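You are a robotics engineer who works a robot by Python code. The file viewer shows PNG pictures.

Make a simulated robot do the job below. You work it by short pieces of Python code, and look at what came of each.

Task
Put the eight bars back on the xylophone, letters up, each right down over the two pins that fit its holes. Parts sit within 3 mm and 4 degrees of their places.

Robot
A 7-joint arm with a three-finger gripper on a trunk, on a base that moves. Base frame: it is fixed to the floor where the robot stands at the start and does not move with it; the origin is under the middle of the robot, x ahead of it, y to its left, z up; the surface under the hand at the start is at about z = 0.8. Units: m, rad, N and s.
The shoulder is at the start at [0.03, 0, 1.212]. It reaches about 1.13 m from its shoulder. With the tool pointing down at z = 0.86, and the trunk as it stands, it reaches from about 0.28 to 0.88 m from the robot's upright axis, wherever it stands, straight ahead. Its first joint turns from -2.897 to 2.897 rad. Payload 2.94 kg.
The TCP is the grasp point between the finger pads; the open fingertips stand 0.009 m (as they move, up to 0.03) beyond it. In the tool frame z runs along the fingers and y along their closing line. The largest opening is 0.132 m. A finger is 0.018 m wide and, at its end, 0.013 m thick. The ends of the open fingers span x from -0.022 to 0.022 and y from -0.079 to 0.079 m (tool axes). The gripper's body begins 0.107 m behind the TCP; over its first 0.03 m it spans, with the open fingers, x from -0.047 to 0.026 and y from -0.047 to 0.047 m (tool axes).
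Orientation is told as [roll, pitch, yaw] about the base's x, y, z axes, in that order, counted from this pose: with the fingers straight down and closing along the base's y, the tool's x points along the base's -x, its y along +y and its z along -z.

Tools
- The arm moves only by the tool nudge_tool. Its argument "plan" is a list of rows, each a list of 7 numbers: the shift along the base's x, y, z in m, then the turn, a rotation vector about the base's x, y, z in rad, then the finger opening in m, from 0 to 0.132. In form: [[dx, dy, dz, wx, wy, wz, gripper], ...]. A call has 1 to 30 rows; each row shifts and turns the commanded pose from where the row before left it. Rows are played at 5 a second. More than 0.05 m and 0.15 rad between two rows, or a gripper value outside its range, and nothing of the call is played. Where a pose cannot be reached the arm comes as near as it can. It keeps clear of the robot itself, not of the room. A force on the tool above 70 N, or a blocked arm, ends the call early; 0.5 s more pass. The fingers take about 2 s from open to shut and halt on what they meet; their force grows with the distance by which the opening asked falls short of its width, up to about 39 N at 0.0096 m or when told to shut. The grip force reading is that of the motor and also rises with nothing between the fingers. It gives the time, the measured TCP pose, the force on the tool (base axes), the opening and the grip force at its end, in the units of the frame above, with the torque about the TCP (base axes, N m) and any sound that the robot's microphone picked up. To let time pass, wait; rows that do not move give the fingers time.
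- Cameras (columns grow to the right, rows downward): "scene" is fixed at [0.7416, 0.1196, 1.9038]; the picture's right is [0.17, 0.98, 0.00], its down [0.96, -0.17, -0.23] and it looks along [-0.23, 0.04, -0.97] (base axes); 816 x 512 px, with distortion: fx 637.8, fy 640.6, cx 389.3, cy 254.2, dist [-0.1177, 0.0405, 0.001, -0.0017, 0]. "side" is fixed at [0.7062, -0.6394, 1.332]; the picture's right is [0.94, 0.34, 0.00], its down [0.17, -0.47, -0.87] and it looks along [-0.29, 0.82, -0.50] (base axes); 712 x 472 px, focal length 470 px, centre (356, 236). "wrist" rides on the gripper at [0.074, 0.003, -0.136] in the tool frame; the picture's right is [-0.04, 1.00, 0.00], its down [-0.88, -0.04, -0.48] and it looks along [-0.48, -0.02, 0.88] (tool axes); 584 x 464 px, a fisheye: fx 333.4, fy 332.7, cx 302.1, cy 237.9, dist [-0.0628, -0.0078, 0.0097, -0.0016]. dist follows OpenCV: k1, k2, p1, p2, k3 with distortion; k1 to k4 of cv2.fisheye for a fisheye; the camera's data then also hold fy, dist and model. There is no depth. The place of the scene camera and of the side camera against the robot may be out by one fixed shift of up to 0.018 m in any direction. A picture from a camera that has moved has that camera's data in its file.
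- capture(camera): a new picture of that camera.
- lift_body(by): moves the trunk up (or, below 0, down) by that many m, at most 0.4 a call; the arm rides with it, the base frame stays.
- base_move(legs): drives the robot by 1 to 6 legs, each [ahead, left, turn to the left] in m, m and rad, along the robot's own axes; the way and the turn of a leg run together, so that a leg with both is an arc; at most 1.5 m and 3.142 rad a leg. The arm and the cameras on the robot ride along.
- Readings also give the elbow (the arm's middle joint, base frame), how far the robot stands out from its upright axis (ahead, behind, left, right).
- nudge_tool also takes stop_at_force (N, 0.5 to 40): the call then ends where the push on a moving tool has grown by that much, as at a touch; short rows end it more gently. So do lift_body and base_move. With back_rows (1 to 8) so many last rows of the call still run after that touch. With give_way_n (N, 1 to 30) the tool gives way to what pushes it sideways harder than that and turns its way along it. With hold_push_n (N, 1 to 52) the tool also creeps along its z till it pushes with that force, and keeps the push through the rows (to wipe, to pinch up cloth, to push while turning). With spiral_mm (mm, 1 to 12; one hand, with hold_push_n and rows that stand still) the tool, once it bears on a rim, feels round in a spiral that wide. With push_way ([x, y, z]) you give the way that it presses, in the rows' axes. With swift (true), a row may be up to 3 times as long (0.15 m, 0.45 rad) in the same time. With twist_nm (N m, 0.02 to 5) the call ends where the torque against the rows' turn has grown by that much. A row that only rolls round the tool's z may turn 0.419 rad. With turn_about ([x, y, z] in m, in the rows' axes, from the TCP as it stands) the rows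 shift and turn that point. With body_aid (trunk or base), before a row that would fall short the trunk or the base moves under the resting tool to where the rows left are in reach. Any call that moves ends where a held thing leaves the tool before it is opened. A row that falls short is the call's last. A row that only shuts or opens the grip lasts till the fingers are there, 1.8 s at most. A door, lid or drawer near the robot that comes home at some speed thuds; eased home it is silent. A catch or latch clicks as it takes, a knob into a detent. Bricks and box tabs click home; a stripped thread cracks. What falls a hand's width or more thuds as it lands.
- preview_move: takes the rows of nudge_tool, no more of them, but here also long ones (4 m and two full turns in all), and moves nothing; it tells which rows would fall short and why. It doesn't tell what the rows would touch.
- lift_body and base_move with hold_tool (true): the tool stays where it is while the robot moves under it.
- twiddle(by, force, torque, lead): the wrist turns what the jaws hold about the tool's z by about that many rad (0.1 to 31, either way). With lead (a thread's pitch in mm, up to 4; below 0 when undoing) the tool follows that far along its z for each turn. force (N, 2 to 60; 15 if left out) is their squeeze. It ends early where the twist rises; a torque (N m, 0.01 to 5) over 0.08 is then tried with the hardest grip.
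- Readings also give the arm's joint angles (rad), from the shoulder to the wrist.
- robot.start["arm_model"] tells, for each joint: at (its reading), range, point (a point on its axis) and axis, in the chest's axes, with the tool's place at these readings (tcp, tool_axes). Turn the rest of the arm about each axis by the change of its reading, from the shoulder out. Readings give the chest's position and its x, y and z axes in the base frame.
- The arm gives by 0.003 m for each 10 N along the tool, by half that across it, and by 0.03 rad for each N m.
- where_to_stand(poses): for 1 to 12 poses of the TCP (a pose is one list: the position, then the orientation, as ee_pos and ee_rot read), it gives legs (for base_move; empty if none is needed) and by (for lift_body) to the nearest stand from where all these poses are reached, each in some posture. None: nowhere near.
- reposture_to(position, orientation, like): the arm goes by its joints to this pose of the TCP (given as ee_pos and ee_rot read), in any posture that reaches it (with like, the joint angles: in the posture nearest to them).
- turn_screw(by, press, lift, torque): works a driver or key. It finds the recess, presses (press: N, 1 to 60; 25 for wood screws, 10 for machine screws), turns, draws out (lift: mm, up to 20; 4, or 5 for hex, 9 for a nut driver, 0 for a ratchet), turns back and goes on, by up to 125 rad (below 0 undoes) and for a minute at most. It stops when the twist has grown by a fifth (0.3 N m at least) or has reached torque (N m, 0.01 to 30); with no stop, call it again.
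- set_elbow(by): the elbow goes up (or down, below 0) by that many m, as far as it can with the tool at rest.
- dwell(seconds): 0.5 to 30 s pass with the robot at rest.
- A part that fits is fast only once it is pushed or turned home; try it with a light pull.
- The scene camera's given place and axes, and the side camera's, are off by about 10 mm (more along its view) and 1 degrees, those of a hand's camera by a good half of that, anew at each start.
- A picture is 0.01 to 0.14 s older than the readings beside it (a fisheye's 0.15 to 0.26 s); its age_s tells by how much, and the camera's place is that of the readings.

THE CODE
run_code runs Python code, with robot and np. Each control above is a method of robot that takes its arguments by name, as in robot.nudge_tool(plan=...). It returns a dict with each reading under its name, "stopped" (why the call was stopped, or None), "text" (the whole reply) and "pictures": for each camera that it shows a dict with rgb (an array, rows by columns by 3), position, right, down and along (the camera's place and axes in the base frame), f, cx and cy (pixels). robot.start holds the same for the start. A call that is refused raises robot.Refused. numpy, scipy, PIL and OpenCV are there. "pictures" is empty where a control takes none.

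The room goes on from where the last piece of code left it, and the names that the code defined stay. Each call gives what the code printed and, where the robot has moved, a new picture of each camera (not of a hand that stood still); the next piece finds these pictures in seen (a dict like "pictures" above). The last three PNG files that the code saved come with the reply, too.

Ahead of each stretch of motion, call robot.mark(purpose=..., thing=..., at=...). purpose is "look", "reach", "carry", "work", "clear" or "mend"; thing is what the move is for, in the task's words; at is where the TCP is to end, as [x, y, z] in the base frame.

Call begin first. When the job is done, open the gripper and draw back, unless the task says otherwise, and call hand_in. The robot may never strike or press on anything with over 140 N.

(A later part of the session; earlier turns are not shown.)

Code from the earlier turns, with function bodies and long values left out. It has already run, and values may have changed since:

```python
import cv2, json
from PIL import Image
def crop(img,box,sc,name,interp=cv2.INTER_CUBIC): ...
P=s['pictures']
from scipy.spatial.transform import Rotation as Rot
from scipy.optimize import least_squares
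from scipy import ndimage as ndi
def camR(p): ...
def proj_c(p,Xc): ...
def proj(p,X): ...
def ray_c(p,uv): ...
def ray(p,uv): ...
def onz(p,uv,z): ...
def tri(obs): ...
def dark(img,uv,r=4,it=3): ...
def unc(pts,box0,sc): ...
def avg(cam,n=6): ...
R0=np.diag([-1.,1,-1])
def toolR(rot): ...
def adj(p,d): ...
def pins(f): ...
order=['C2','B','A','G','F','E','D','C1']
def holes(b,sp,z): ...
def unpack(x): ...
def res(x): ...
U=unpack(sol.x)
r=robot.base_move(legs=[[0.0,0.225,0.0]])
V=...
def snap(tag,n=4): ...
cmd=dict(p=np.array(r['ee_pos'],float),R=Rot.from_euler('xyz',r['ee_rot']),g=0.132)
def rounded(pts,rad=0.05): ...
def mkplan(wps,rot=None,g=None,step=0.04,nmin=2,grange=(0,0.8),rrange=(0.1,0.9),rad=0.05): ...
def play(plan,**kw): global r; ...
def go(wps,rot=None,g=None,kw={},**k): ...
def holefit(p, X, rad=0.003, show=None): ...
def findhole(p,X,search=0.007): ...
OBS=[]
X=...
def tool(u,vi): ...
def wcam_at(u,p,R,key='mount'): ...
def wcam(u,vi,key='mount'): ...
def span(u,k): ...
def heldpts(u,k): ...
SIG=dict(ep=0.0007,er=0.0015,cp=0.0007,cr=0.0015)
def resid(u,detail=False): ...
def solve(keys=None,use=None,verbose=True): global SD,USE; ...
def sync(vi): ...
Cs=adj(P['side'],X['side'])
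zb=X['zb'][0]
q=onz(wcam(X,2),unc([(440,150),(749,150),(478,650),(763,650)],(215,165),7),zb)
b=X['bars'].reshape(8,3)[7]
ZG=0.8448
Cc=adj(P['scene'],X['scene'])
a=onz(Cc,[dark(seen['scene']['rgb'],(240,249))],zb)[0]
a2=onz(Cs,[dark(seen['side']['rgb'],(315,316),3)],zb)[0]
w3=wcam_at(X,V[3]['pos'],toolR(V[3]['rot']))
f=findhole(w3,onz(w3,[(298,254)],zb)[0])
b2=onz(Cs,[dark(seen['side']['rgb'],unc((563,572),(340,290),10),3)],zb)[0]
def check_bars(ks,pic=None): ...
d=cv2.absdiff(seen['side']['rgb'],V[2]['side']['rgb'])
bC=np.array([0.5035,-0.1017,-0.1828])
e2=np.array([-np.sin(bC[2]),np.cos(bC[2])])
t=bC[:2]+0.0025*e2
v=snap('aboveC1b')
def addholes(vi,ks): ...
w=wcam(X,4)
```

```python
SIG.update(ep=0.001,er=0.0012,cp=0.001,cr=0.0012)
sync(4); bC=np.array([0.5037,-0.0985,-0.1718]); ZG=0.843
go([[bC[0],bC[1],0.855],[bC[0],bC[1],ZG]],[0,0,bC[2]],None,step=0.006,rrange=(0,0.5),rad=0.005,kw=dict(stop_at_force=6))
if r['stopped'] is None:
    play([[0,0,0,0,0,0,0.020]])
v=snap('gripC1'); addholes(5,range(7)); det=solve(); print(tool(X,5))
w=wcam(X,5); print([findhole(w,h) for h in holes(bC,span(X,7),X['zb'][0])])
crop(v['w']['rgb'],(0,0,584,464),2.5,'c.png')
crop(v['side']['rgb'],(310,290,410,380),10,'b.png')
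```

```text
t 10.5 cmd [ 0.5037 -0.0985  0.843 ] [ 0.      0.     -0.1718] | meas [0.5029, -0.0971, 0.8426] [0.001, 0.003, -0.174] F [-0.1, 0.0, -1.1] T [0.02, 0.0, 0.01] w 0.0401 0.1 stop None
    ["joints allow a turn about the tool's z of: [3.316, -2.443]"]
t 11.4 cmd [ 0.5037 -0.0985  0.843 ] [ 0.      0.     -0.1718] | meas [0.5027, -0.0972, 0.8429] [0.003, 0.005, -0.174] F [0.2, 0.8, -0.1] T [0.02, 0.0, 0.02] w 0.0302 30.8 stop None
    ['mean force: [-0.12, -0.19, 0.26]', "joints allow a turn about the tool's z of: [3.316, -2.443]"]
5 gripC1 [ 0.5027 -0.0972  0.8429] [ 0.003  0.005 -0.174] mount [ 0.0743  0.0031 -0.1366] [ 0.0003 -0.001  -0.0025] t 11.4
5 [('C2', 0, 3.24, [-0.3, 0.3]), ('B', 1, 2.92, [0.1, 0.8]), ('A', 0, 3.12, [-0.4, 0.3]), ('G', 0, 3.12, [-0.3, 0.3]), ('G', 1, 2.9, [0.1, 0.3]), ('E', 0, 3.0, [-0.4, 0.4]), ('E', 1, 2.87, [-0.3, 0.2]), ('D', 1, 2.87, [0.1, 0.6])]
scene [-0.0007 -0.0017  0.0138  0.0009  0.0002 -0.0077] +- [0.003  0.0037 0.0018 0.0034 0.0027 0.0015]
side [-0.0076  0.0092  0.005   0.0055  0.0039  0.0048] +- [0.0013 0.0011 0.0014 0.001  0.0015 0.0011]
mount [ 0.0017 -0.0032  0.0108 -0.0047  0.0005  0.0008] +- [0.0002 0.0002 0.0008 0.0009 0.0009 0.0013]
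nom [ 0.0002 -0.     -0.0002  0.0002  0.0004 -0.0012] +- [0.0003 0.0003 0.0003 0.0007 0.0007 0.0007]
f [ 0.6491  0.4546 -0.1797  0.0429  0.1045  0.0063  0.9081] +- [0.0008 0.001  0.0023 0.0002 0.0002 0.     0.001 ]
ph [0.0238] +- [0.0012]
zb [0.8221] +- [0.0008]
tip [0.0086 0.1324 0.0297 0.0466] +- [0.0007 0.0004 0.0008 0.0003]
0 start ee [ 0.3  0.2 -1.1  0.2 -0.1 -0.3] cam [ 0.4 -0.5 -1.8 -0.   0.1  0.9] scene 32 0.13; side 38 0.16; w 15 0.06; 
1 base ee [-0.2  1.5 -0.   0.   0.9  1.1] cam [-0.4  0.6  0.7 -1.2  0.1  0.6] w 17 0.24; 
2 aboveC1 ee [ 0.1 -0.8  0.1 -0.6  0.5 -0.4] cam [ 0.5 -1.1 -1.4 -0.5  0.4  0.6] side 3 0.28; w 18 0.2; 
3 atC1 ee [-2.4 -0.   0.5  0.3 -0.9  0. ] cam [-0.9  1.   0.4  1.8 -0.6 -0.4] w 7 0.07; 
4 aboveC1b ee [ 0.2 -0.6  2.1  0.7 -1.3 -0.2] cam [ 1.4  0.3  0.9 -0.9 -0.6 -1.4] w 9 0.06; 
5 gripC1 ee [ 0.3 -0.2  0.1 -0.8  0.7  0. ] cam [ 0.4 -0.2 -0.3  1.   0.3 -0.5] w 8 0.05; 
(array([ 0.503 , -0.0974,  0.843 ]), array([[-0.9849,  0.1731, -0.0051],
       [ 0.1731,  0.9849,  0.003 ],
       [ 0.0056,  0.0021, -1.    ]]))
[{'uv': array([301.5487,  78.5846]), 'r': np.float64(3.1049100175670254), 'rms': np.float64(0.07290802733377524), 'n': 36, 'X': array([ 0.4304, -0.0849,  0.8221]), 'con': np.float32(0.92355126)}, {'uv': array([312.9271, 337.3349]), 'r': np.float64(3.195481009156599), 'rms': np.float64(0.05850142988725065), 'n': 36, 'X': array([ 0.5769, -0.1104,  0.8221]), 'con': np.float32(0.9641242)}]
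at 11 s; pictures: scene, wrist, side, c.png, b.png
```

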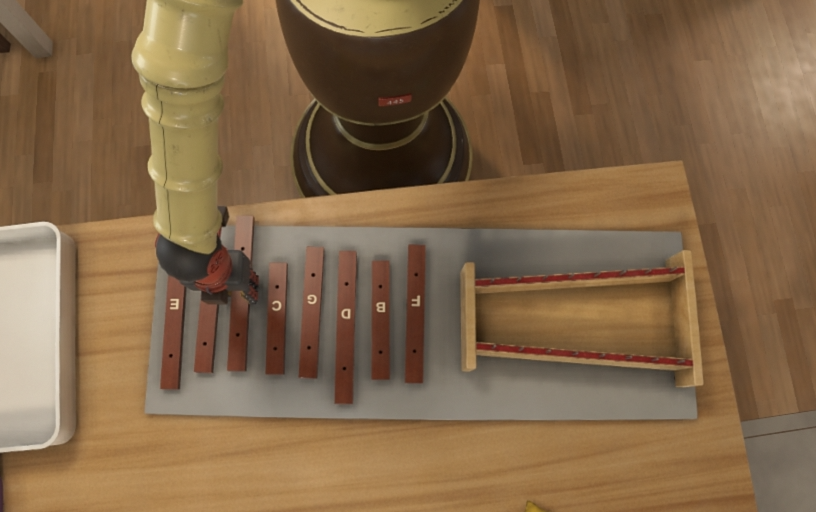

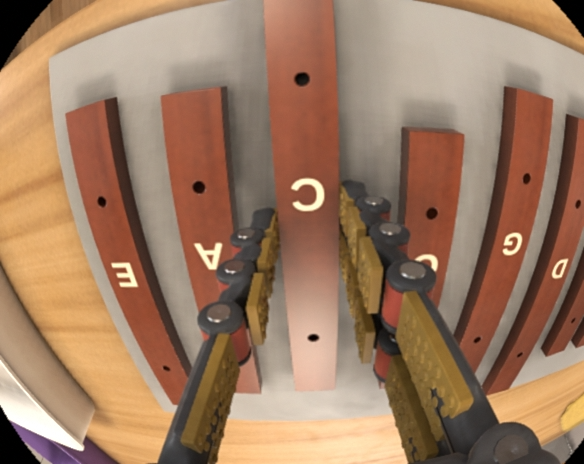

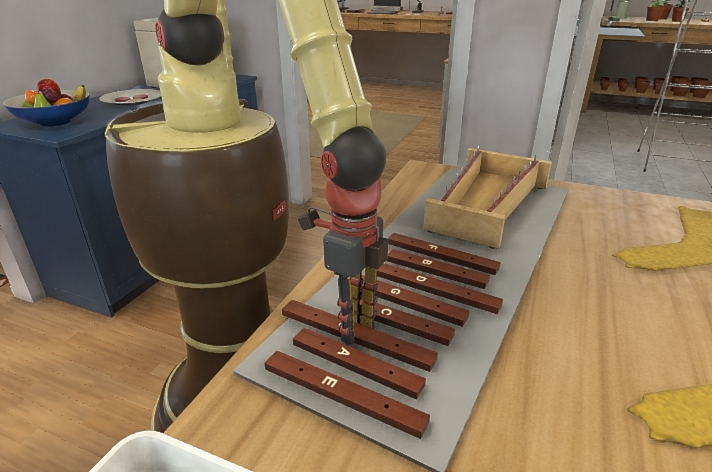

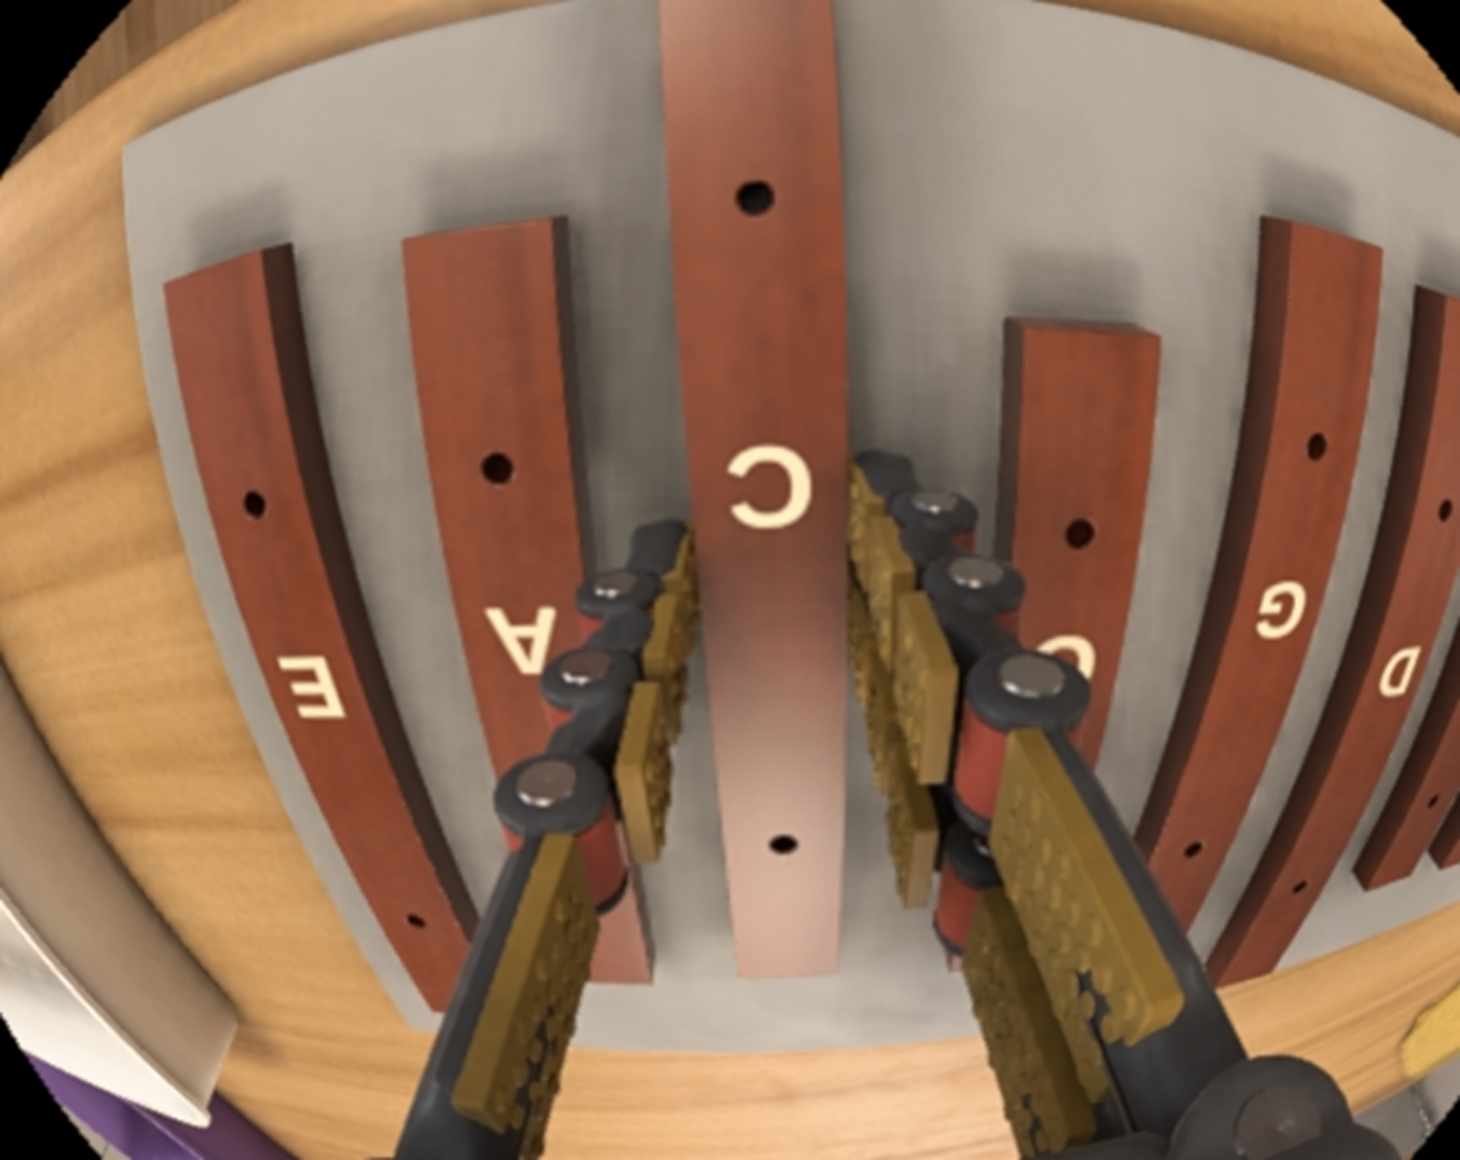

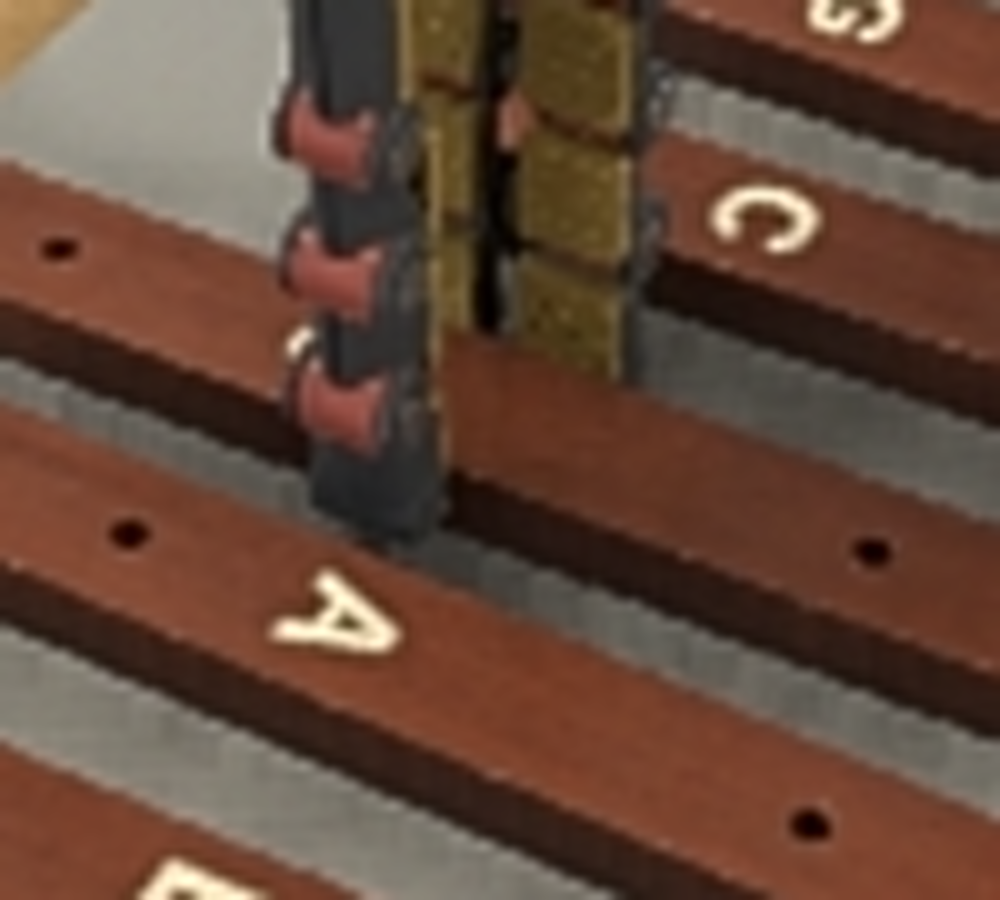

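```python
sync(5)
pc=pins(X['f']).mean(0); yawF=X['f'][2]
robot.mark(purpose='carry',thing='long C bar',at=[float(pc[7][0]),float(pc[7][1]),0.918])
p0=cmd['p'].copy(); mid=pc[5]
go([[p0[0],p0[1],0.905],[pc[0][0]-0.02,pc[0][1]-0.11,0.978],[mid[0],mid[1],0.968]],[0.002,0.005,yawF],None,step=0.045,rad=0.04)
v=snap('overframe')
crop(v['w']['rgb'],(0,0,584,464),2.5,'c.png')
```

```text
t 16.3 cmd [0.6606 0.5179 0.968 ] [ 0.002   0.005  -0.1797] | meas [0.6611, 0.5182, 0.9677] [0.0, 0.003, -0.179] F [-0.7, 0.8, -1.2] T [-0.05, -0.03, -0.01] w 0.0302 34.9 stop None
    ["joints allow a turn about the tool's z of: [2.269, -3.491]"]
6 overframe [0.6611 0.5182 0.9677] [ 0.     0.003 -0.179] mount [ 0.074   0.0026 -0.1374] [-0.0006 -0.0005  0.0004] t 16.3
at 16 s; pictures: scene, wrist, side, c.png
```

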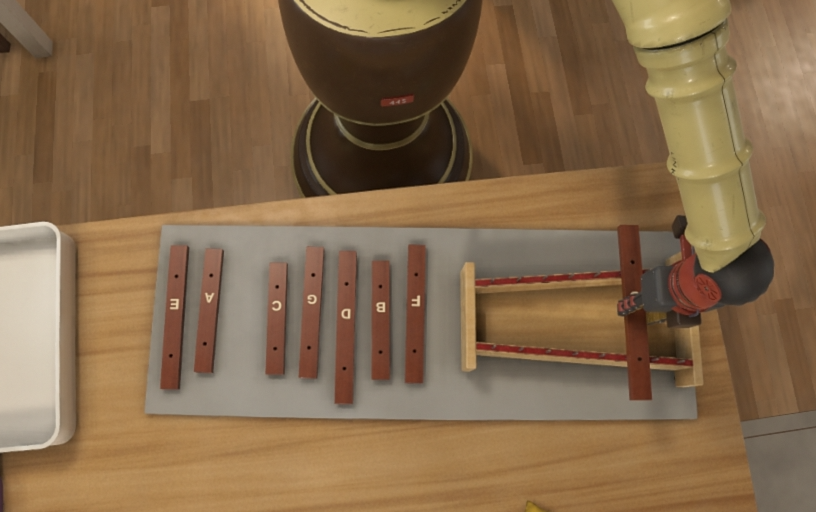

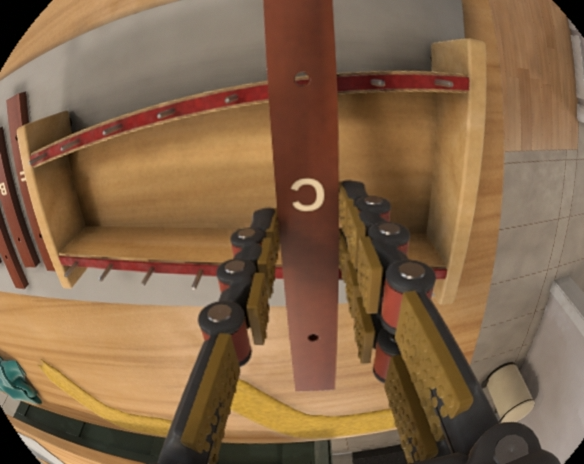

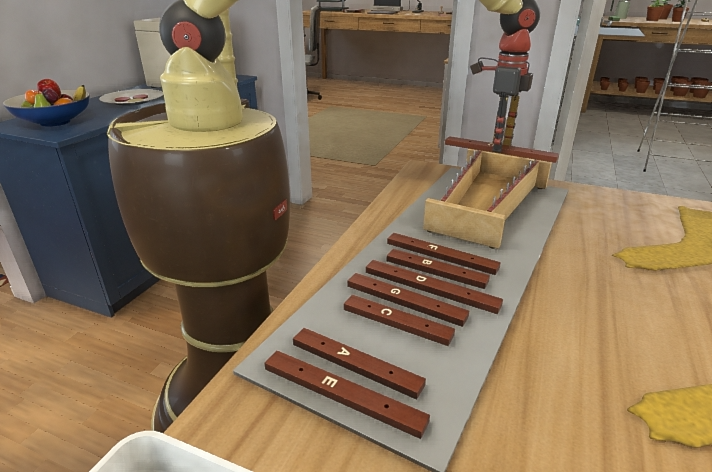

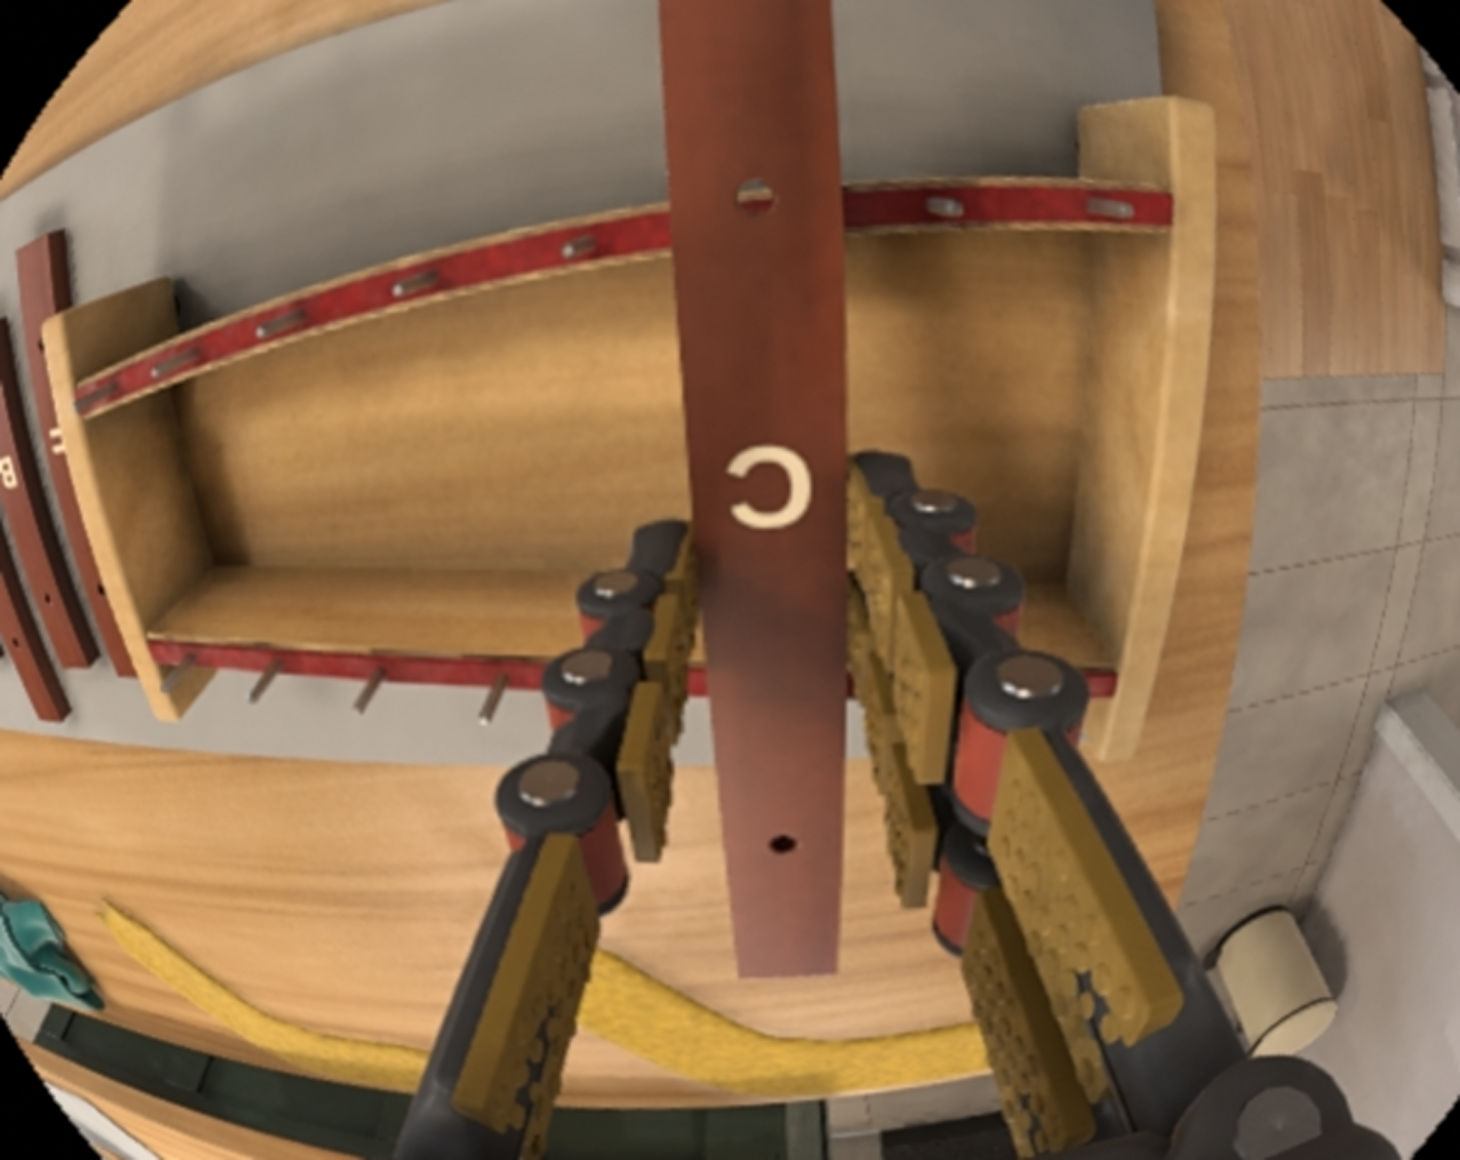

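```python
def pinsheet(vi,ids,name,half=18,sc=10,cols=4,overlay=True):
    X.setdefault('v%d'%vi,np.zeros(6)); w=wcam(X,vi); pp=pins(X['f']); tiles=[]; org={}
    img=cv2.copyMakeBorder(w['rgb'],60,60,60,60,cv2.BORDER_CONSTANT)
    for n,(j,k) in enumerate(ids):
        uv=proj(w,[pp[j,k],pp[j,k]-[0,0,X['ph'][0]]]); c=np.round(uv.mean(0)).astype(int)-half
        t=cv2.resize(img[c[1]+60:c[1]+60+2*half,c[0]+60:c[0]+60+2*half],None,fx=sc,fy=sc,interpolation=cv2.INTER_CUBIC)
        t=np.clip(t.astype(float)*1.3,0,255).astype(np.uint8)
        if overlay:
            for q,col in zip(uv,[(0,255,0),(0,255,255)]): cv2.circle(t,tuple(np.round((q-c+.5)*sc-.5).astype(int).tolist()),2,col,-1)
        cv2.putText(t,f'{j},{k}',(4,18),0,0.6,(255,255,255),1); tiles.append(t); org[(j,k)]=c-np.array([n%cols,n//cols])*2*half
    while len(tiles)%cols: tiles.append(np.zeros_like(tiles[0]))
    Image.fromarray(np.vstack([np.hstack(tiles[i:i+cols]) for i in range(0,len(tiles),cols)])).save(name); return org
V[6]['w']=avg('wrist',10)
ids6=[(0,k) for k in (0,1,2,3,4,6,7)]+[(1,k) for k in range(4)]
org6=pinsheet(6,ids6,'a.png')
ids1=[(0,k) for k in range(4)]+[(1,k) for k in range(6)]
org1=pinsheet(1,ids1,'b.png',half=12,sc=15)
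```

```text
at 16 s; pictures: a.png, b.png
```

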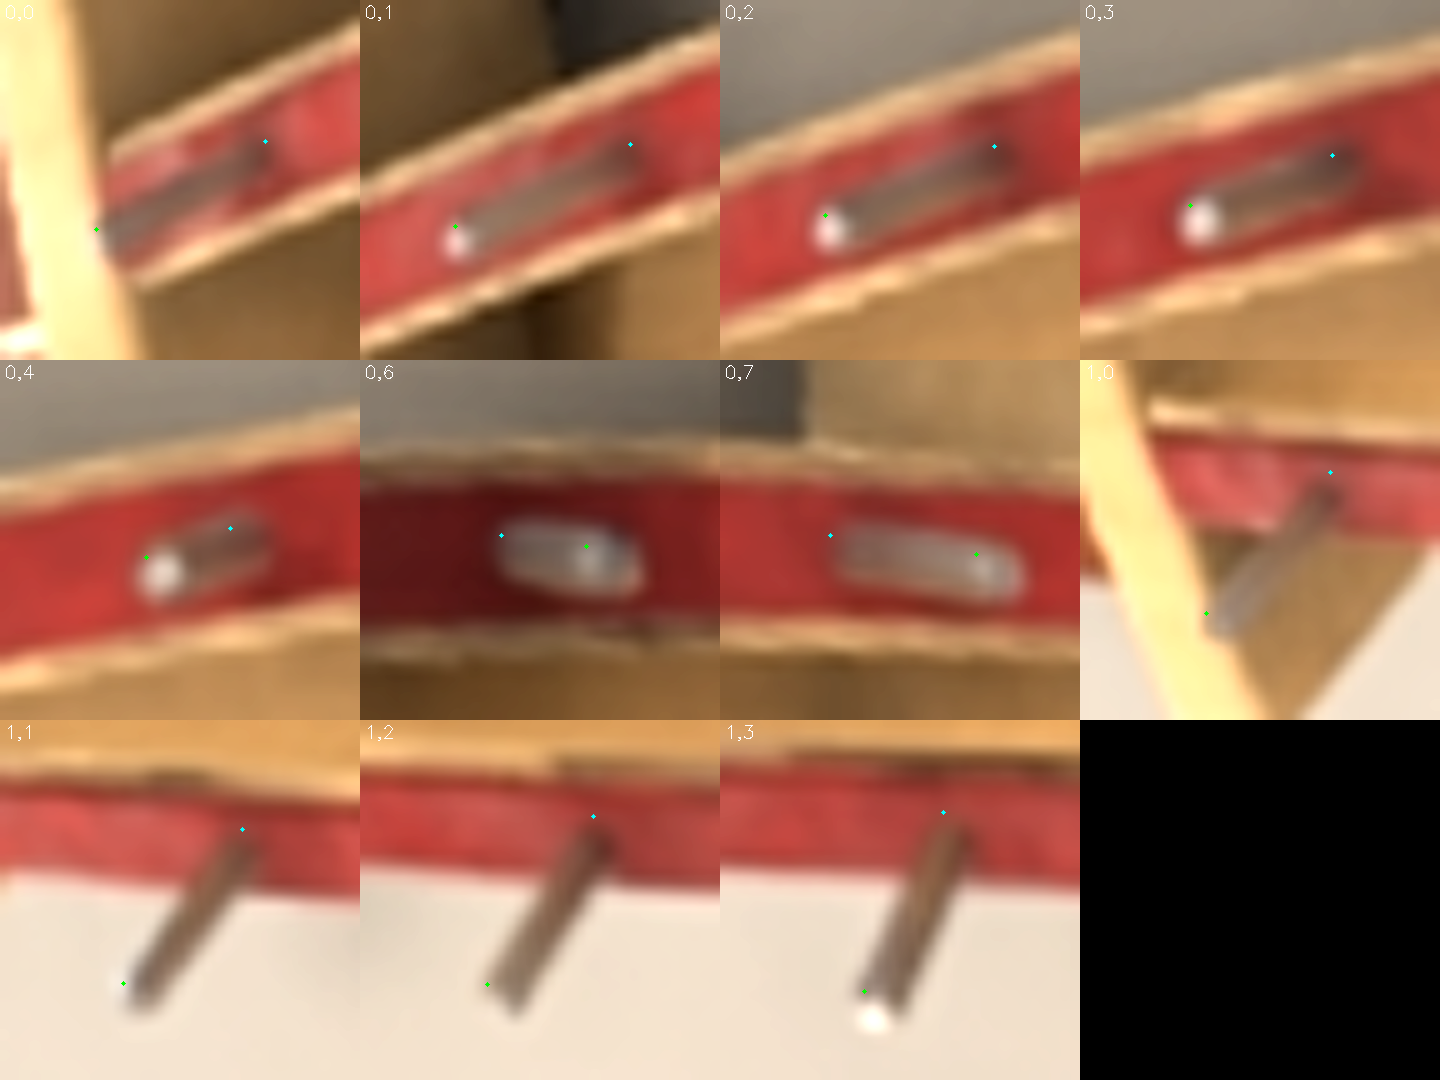

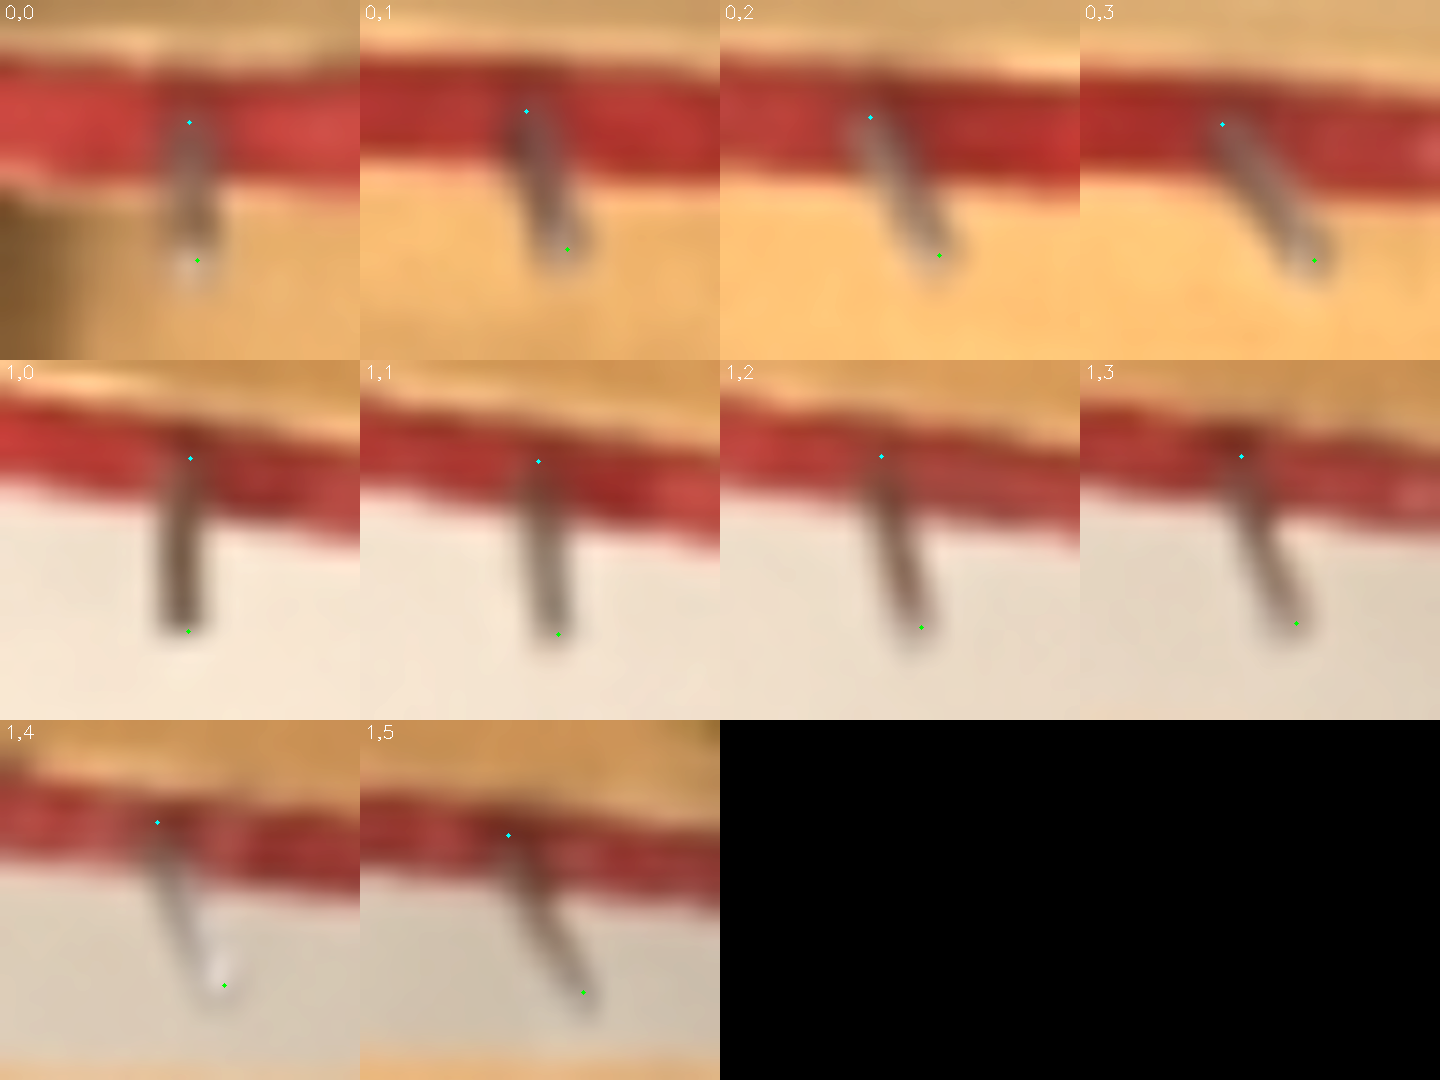

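```python
from scipy.special import erf
def fitpin(w,top,ph,j,off=(0,0),rp=0.002):
    img=w['rgb'].astype(float); A=top-[0,0,rp]; B=top-[0,0,ph]
    pp=pins(X['f']); d=pp[j,7]-pp[j,0]; d/=np.linalg.norm(d); nrm=np.array([d[1],-d[0],0])
    uv=proj(w,[A,B]); lo=np.floor(uv.min(0)-9).astype(int); hi=np.ceil(uv.max(0)+9).astype(int)
    if lo.min()<0 or hi[0]>583 or hi[1]>463: return None
    yy,xx=np.mgrid[lo[1]:hi[1]+1,lo[0]:hi[0]+1]; px=np.c_[xx.ravel(),yy.ravel()]; I=img[yy,xx].reshape(-1,3)
    D=ray(w,px); O=w['position']; pxs=np.linalg.norm(A-O)/333
    G=O+D*((B[2]-O[2])/D[:,2])[:,None]
    def sd(p):
        a=A+[p[0]*1e-3,p[1]*1e-3,p[2]*1e-3]; t0=(a[2]-O[2])/D[:,2]; t1=(B[2]-O[2])/D[:,2]
        t=np.clip(D[:,:2]@(a-O)[:2]/np.maximum((D[:,:2]**2).sum(1),1e-12),t0,t1)
        return np.minimum(np.linalg.norm(O[:2]+D[:,:2]*t[:,None]-a[:2],axis=1),np.linalg.norm(np.cross(D,a-O),axis=1))-rp
    c=I[:,0]-1.25*I[:,1]; p=np.array([off[0],off[1],0.])
    for it in range(3):
        rel=G-B-[p[0]*1e-3,p[1]*1e-3,0]; lat=rel@nrm; al=rel@d; s0=sd(p); near=s0<(0.004 if it==0 else 0.0025)
        m1=(np.abs(lat)<(0.0032 if j==0 else 0.0028))&near
        tz=O[2]+D[:,2]*(D[:,:2]@(A-O)[:2]/np.maximum((D[:,:2]**2).sum(1),1e-12))
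        m2=(lat>0.007)&near&(tz<A[2]-0.003) if j==1 else None
        def rs(q,full=False):
            a=0.5*(1-erf(sd(q)/(pxs*1.1))); M=np.c_[(1-a),(1-a)*al*100,a][m1]; k=np.linalg.lstsq(M,c[m1],rcond=None)[0]; o=[M@k-c[m1],[q[2]*(2 if j==0 else 100)]]
            con=(k[0]+k[1]*al[m1].mean()*100)-k[2]
            if j==1 and m2.sum()>8:
                M=np.c_[(1-a),a][m2]; k2=np.linalg.lstsq(M,I[m2,1],rcond=None)[0]; o.append((M@k2-I[m2,1])*0.7)
            return (con,k[2]) if full else np.concatenate(o)
        so=least_squares(rs,p,diff_step=None,x_scale=1.0,max_nfev=30); p=so.x
    con,pk=rs(p,True)
    return dict(p=p,con=con,pk=pk,rms=np.sqrt(np.mean(so.fun**2)),top=proj(w,A+p*1e-3)[0],base=proj(w,B+[p[0]*1e-3,p[1]*1e-3,0])[0],mid=proj(w,top+[p[0]*1e-3,p[1]*1e-3,-ph*0.7])[0])
def addpins(vi,ids,verbose=True):
    global OBS
    X.setdefault('v%d'%vi,np.zeros(6)); w=wcam(X,vi); pp=pins(X['f']); ph=X['ph'][0]
    OBS=[o for o in OBS if not(o[0]==vi and o[1]=='w' and o[2]=='pin')]; out=[]
    for j,k in ids:
        try: f=fitpin(w,pp[j,k],ph,j)
        except Exception as e: f=None
        if f is None: continue
        ok=f['con']>20 and f['rms']<0.2*f['con'] and np.abs(f['p'][:2]).max()<4
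        out.append(f"{j}{k}:{f['p'].round(2).tolist()} c{f['con']:.0f} r{f['rms']:.1f}{'' if ok else ' BAD'}")
        if not ok: continue
        if j==0: OBS+=[(vi,'w','pin',(j,k,0.002/ph),f['top'],0.3),(vi,'w','pin',(j,k,1),f['base'],0.3)]
        else: OBS+=[(vi,'w','pin',(j,k,0.7),f['mid'],0.3)]
    if verbose: print(vi,' | '.join(out))
for it in range(2):
    addpins(6,[i for i in ids6 if i[1]>0]); addpins(1,ids1[4:]); det=solve(verbose=it==1)
addpins(6,[i for i in ids6 if i[1]>0])
org6=pinsheet(6,ids6,'a.png')
crop(np.hstack([V[i]['w']['rgb'][y-15:y+15,x-15:x+15] for x,y in((301,78),(313,337)) for i in (5,6)]),(0,0,120,30),12,'b.png')
```

```text
6 01:[0.85, -2.23, -1.37] c51 r6.1 | 02:[0.94, -1.66, -1.77] c57 r5.8 | 03:[1.04, -0.4, -0.83] c60 r6.2 | 04:[1.21, 0.07, -1.93] c65 r8.1 | 06:[1.28, 1.65, -1.3] c51 r4.9 | 07:[1.42, 2.52, -1.51] c66 r6.4 | 11:[2.7, -1.82, 0.0] c41 r3.8 | 12:[3.37, -1.98, 0.0] c35 r4.2 | 13:[2.95, -0.58, 0.0] c41 r3.7
1 10:[0.96, -0.7, 0.0] c28 r4.4 | 11:[-1.72, -0.39, 0.0] c-39 r22.8 BAD | 12:[5.06, 0.61, 0.0] c30 r6.2 BAD | 13:[3.35, 0.45, 0.0] c28 r3.3 | 14:[-10.33, -5.76, 0.0] c9 r6.1 BAD | 15:[4.85, 2.08, 0.0] c27 r4.3 BAD
0 start ee [ 0.3  0.5 -0.6  0.2 -0.1 -0.2] cam [ 0.5 -0.3 -1.3 -0.  -0.   0.8] scene 32 0.13; side 38 0.23; w 15 0.06; 
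1 base ee [-0.1  2.1  0.3 -0.2  0.8  1.3] cam [-0.3  1.1  1.  -1.5 -0.   0.7] w 19 0.27; 
2 aboveC1 ee [ 0.2 -0.9  0.3 -0.5  0.5 -0.3] cam [ 0.6 -1.2 -1.1 -0.6  0.3  0.4] side 3 0.26; w 18 0.2; 
3 atC1 ee [-2.3 -0.1  0.6  0.3 -0.8  0.1] cam [-0.8  0.9  0.6  1.7 -0.7 -0.6] w 7 0.07; 
4 aboveC1b ee [ 0.2 -0.7  2.2  0.7 -1.3 -0.1] cam [ 1.4  0.3  1.1 -0.9 -0.7 -1.5] w 9 0.06; 
5 gripC1 ee [ 0.3 -0.2  0.2 -0.8  0.7  0.1] cam [ 0.4 -0.3 -0.2  1.   0.2 -0.7] w 8 0.05; 
6 overframe ee [-0.3 -0.6 -0.8  0.2 -0.1 -0.9] cam [-0.5 -0.2 -1.9  0.3  0.6  0.6] w 15 0.17; 
6 01:[-0.07, 0.01, 0.23] c51 r6.1 | 02:[-0.05, -0.22, -0.2] c57 r5.8 | 03:[-0.03, 0.26, 0.74] c60 r6.2 | 04:[0.05, -0.07, -0.46] c66 r8.0 | 06:[-0.03, -0.03, 0.06] c51 r4.7 | 07:[0.03, 0.03, 0.08] c66 r6.2 | 11:[0.01, 0.38, 0.0] c41 r4.8 | 12:[0.38, -0.35, 0.0] c32 r5.6 | 13:[-0.07, 0.22, 0.0] c40 r4.9
1 10:[2.18, -0.32, 0.0] c35 r6.4 | 11:[4.52, 0.46, 0.0] c34 r10.8 BAD | 12:[4.94, 1.11, 0.0] c26 r9.8 BAD | 13:[2.65, 0.73, 0.0] c26 r8.3 BAD | 14:[5.63, 0.29, 0.0] c31 r7.2 BAD | 15:[2.29, 1.26, 0.0] c20 r4.9 BAD
scene [-0.0015  0.0007  0.0115  0.0031  0.0013 -0.0074] +- [0.0023 0.0034 0.0013 0.0032 0.0021 0.0011]
side [-0.0083  0.0098  0.0037  0.0063  0.0048  0.0047] +- [0.0011 0.0011 0.0012 0.001  0.0012 0.0009]
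mount [ 0.0018 -0.0031  0.0106 -0.0049  0.0003  0.001 ] +- [0.0002 0.0002 0.0007 0.0008 0.0008 0.001 ]
nom [ 0.0002 -0.0001 -0.0003  0.0001  0.0003 -0.001 ] +- [0.0003 0.0003 0.0003 0.0006 0.0006 0.0006]
f [ 0.6501  0.4547 -0.1801  0.043   0.1047  0.0063  0.9094] +- [0.0006 0.0005 0.0013 0.0001 0.0001 0.     0.0009]
ph [0.0218] +- [0.0003]
zb [0.822] +- [0.0008]
tip [0.0086 0.1325 0.0297 0.0466] +- [0.0007 0.0004 0.0008 0.0003]
0 start ee [ 0.3  0.5 -0.6  0.2 -0.1 -0.3] cam [ 0.4 -0.3 -1.3  0.   0.   0.7] scene 32 0.14; side 38 0.26; w 15 0.06; 
1 base ee [-0.2  2.1  0.1 -0.3  0.8  1.4] cam [-0.4  1.2  0.9 -1.6 -0.   0.7] w 18 0.27; 
2 aboveC1 ee [ 0.2 -0.9  0.2 -0.5  0.6 -0.4] cam [ 0.6 -1.2 -1.2 -0.5  0.4  0.3] side 3 0.26; w 18 0.19; 
3 atC1 ee [-2.3 -0.1  0.5  0.4 -0.8  0. ] cam [-0.8  0.9  0.5  1.8 -0.6 -0.7] w 7 0.07; 
4 aboveC1b ee [ 0.3 -0.7  2.1  0.8 -1.2 -0.2] cam [ 1.4  0.3  1.  -0.8 -0.6 -1.6] w 9 0.06; 
5 gripC1 ee [ 0.3 -0.2  0.1 -0.7  0.8  0. ] cam [ 0.4 -0.3 -0.2  1.   0.2 -0.8] w 8 0.05; 
6 overframe ee [-0.1 -0.7 -0.3 -0.  -0.3 -0.5] cam [-0.4 -0.3 -1.5  0.1  0.4  1.1] w 15 0.15; 
6 01:[-0.09, 0.04, 0.22] c51 r6.1 | 02:[-0.07, -0.2, -0.21] c57 r5.8 | 03:[-0.04, 0.27, 0.73] c60 r6.2 | 04:[0.05, -0.06, -0.49] c66 r8.0 | 06:[-0.01, -0.04, 0.06] c51 r4.7 | 07:[0.05, -0.0, 0.08] c66 r6.2 | 11:[-0.04, 0.35, 0.0] c41 r4.8 | 12:[0.34, -0.38, 0.0] c32 r5.6 | 13:[-0.1, 0.2, 0.0] c40 r4.9
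at 16 s; pictures: a.png, b.png
```

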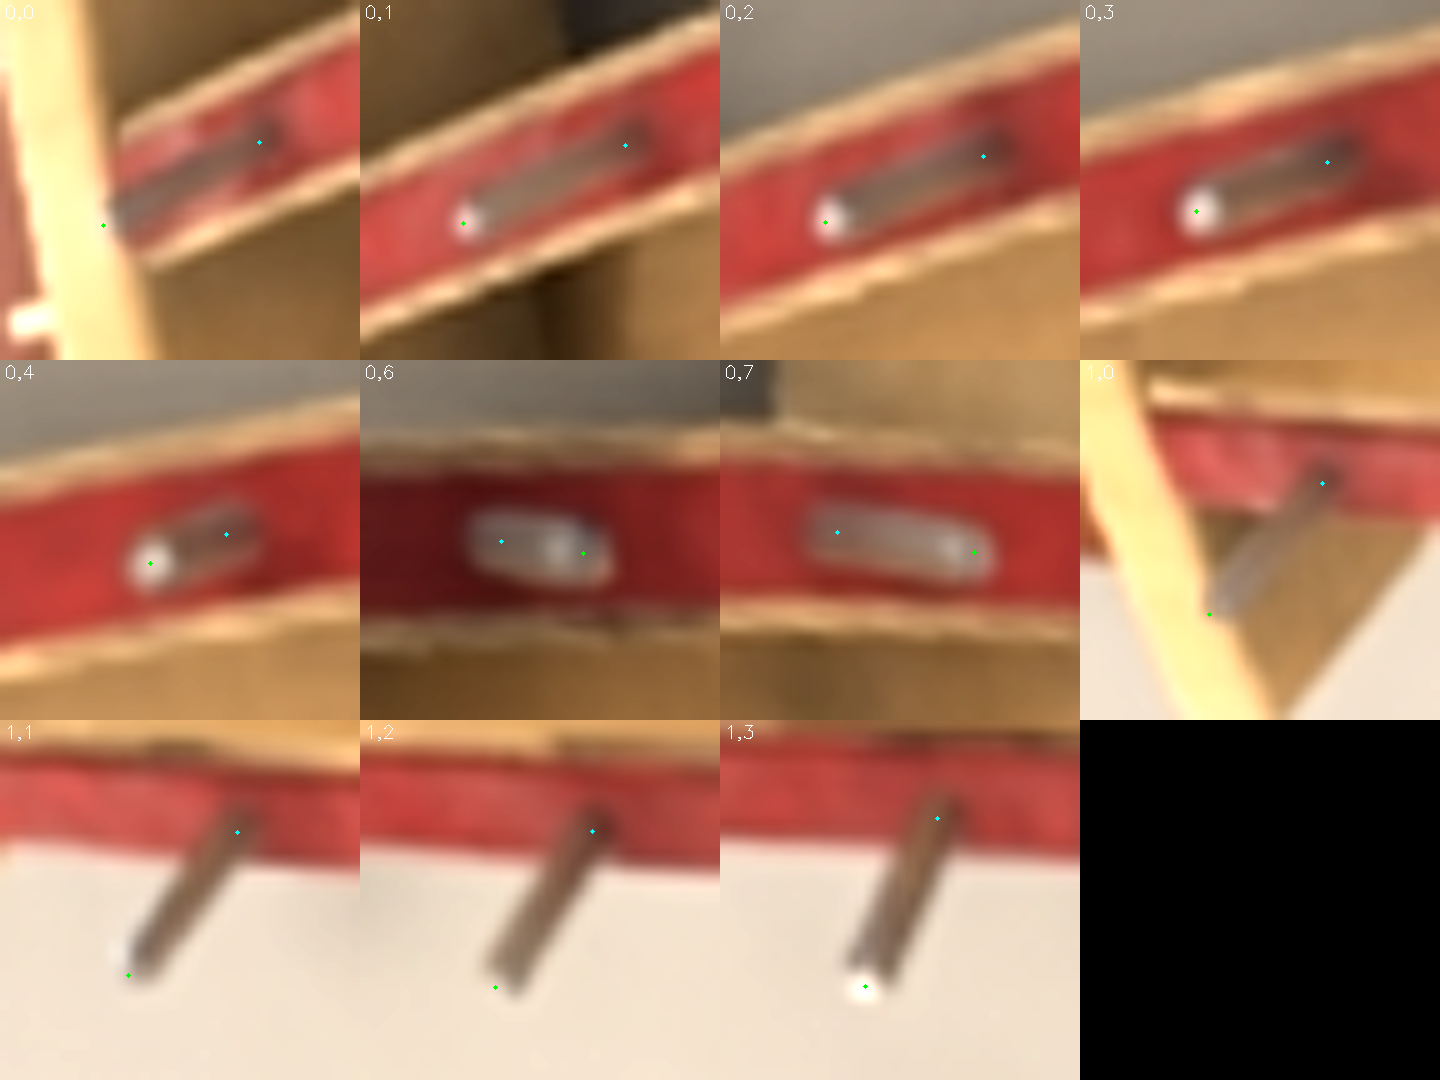

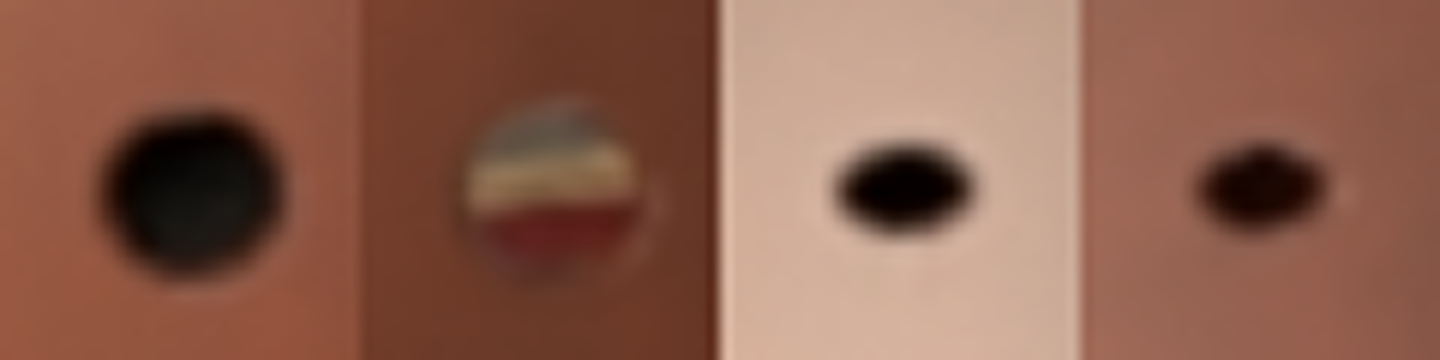

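```python
OBS=[o for o in OBS if not(o[0]==1 and o[2]=='pin')]
TH=0.0125; HELD={}
def measure_held(vi,k,b):
    w=wcam(X,vi); fs=[findhole(w,h) for h in holes(b,span(X,k),X['zb'][0])]; Hh=np.array([f['X'] for f in fs]); tp,tR=tool(X,vi)
    e=Hh[1]-Hh[0]; L=np.linalg.norm(e); e/=L; Rb=np.c_[e,np.cross([0,0,1],e),[0,0,1]]
    HELD[k]=dict(c=tR.T@(Hh.mean(0)-tp),R=tR.T@Rb,uv=[f['uv'] for f in fs],vi=vi,L=L)
    print('held',order[k],HELD[k]['c'],Rot.from_matrix(R0@HELD[k]['R']).as_rotvec(),'span',round(L,4),round(span(X,k),4))
def target(k,ztop,dy=0):
    h=HELD[k]; Rb=Rot.from_euler('z',X['f'][2]).as_matrix(); tR=Rb@h['R'].T; c=pins(X['f']).mean(0)[k].copy(); c[2]=ztop; c+=Rb[:,1]*dy
    return c-tR@h['c'],Rot.from_matrix(tR@R0)
def holeerr(vi,k):
    h=HELD[k]; tp,tR=tool(X,vi); Rb=Rot.from_euler('z',X['f'][2]).as_matrix()
    Hh=np.array([tp+tR@(h['c']+h['R']@[sg*span(X,k)/2,0,-TH]) for sg in (-1,1)])
    e=(Hh-pins(X['f'])[:,k])@Rb*1000; print('hole bottom - pin tip (mm; along, across, up):',e.round(2).tolist()); return e
def slip(vi,k):
    h=HELD[k]; a=V[h['vi']]['w']['rgb']; b=V[vi]['w']['rgb']; tp,tR=tool(X,vi); w=wcam(X,vi)
    f=findhole(w,tp+tR@(h['c']+h['R']@[h['L']/2,0,0]),0.005)
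    def letter(im):
        g=im[140:235,283:334,2].astype(float); m=np.clip((g-np.median(g))/(np.percentile(g,97)-np.median(g)),0,1); m=np.clip((m-0.4)/0.2,0,1); return np.array(ndi.center_of_mass(m))[::-1]
    print('slip px: far hole',None if f is None else (f['uv']-h['uv'][1]).round(2),'letter',(letter(b)-letter(a)).round(2))
measure_held(5,7,bC); slip(6,7)
ZT=X['f'][6]; tp,tR=target(7,ZT+TH+0.004); print(tp,tR.as_euler('xyz'))
sync(6)
go([tp+[0,0,0.02],tp],tR,None,step=0.018,rad=0.03,rrange=(0,0.6))
v=snap('hoverC1',8); vi=len(V)-1
for it in range(2):
    addpins(vi,[(0,k) for k in range(2,7)]+[(1,k) for k in range(2,6)]); det=solve(keys=['v%d'%vi],use=[vi],verbose=False)
slip(vi,7); holeerr(vi,7)
crop(v['w']['rgb'],(0,0,584,464),2.5,'c.png'); crop(v['w']['rgb'],(261,48,341,108),12,'b.png')
```

```text
held C1 [-0.0009 -0.0002  0.021 ] [-0.0022 -0.0056  0.0011] span 0.149 0.1488
slip px: far hole [-0.3  -0.06] letter [0.16 0.13]
[0.6763 0.6031 0.9469] [ 0.0022  0.0056 -0.1812]
t 17.8 cmd [0.6763 0.6031 0.9469] [ 0.0022  0.0056 -0.1812] | meas [0.6769, 0.6026, 0.9465] [0.0, 0.003, -0.179] F [0.1, -0.5, -0.1] T [0.02, 0.0, 0.0] w 0.0302 35.4 stop None
    ["joints allow a turn about the tool's z of: [2.269, -3.665]"]
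7 hoverC1 [0.6769 0.6026 0.9465] [ 0.     0.003 -0.179] mount [ 0.0755  0.0035 -0.1377] [ 0.0001  0.     -0.0014] t 17.8
7 02:[1.69, 2.2, -0.19] c46 r5.5 | 03:[1.68, 2.32, -0.04] c51 r5.6 | 04:[1.74, 2.13, 0.27] c57 r5.9 | 05:[1.67, 1.69, -0.0] c59 r6.8 | 06:[1.67, 1.31, 0.15] c62 r7.5 | 12:[1.83, 1.04, 0.0] c24 r5.9 BAD | 13:[2.13, 0.8, 0.0] c21 r8.0 BAD | 14:[0.59, 2.49, 0.0] c43 r3.4 | 15:[0.5, 2.04, 0.0] c40 r4.7
7 hoverC1 ee [-1.6 -1.   1.3 -0.3 -0.2 -0.1] cam [-0.4 -1.7 -0.1  0.1 -0.3 -0.4] w 12 0.13; 
7 02:[-0.08, -0.4, -0.03] c46 r5.5 | 03:[-0.05, 0.11, 0.17] c51 r5.6 | 04:[0.05, 0.22, 0.45] c58 r6.0 | 05:[0.01, 0.09, 0.18] c59 r6.9 | 06:[0.06, 0.02, 0.37] c62 r7.6 | 12:[0.93, -1.72, 0.0] c24 r6.1 BAD | 13:[0.39, -0.05, 0.0] c29 r5.0 | 14:[-0.23, 0.46, 0.0] c44 r3.1 | 15:[-0.16, 0.22, 0.0] c41 r4.7
7 hoverC1 ee [-1.6 -1.   1.3 -0.4 -0.3 -0.3] cam [-0.4 -1.7 -0.1  0.1 -0.4 -0.6] w 13 0.17; 
slip px: far hole [-0.31 -0.05] letter [0.25 0.19]
hole bottom - pin tip (mm; along, across, up): [[-0.59, -1.85, 4.72], [-0.59, -1.57, 5.16]]
at 18 s; pictures: scene, wrist, side, c.png, b.png
```

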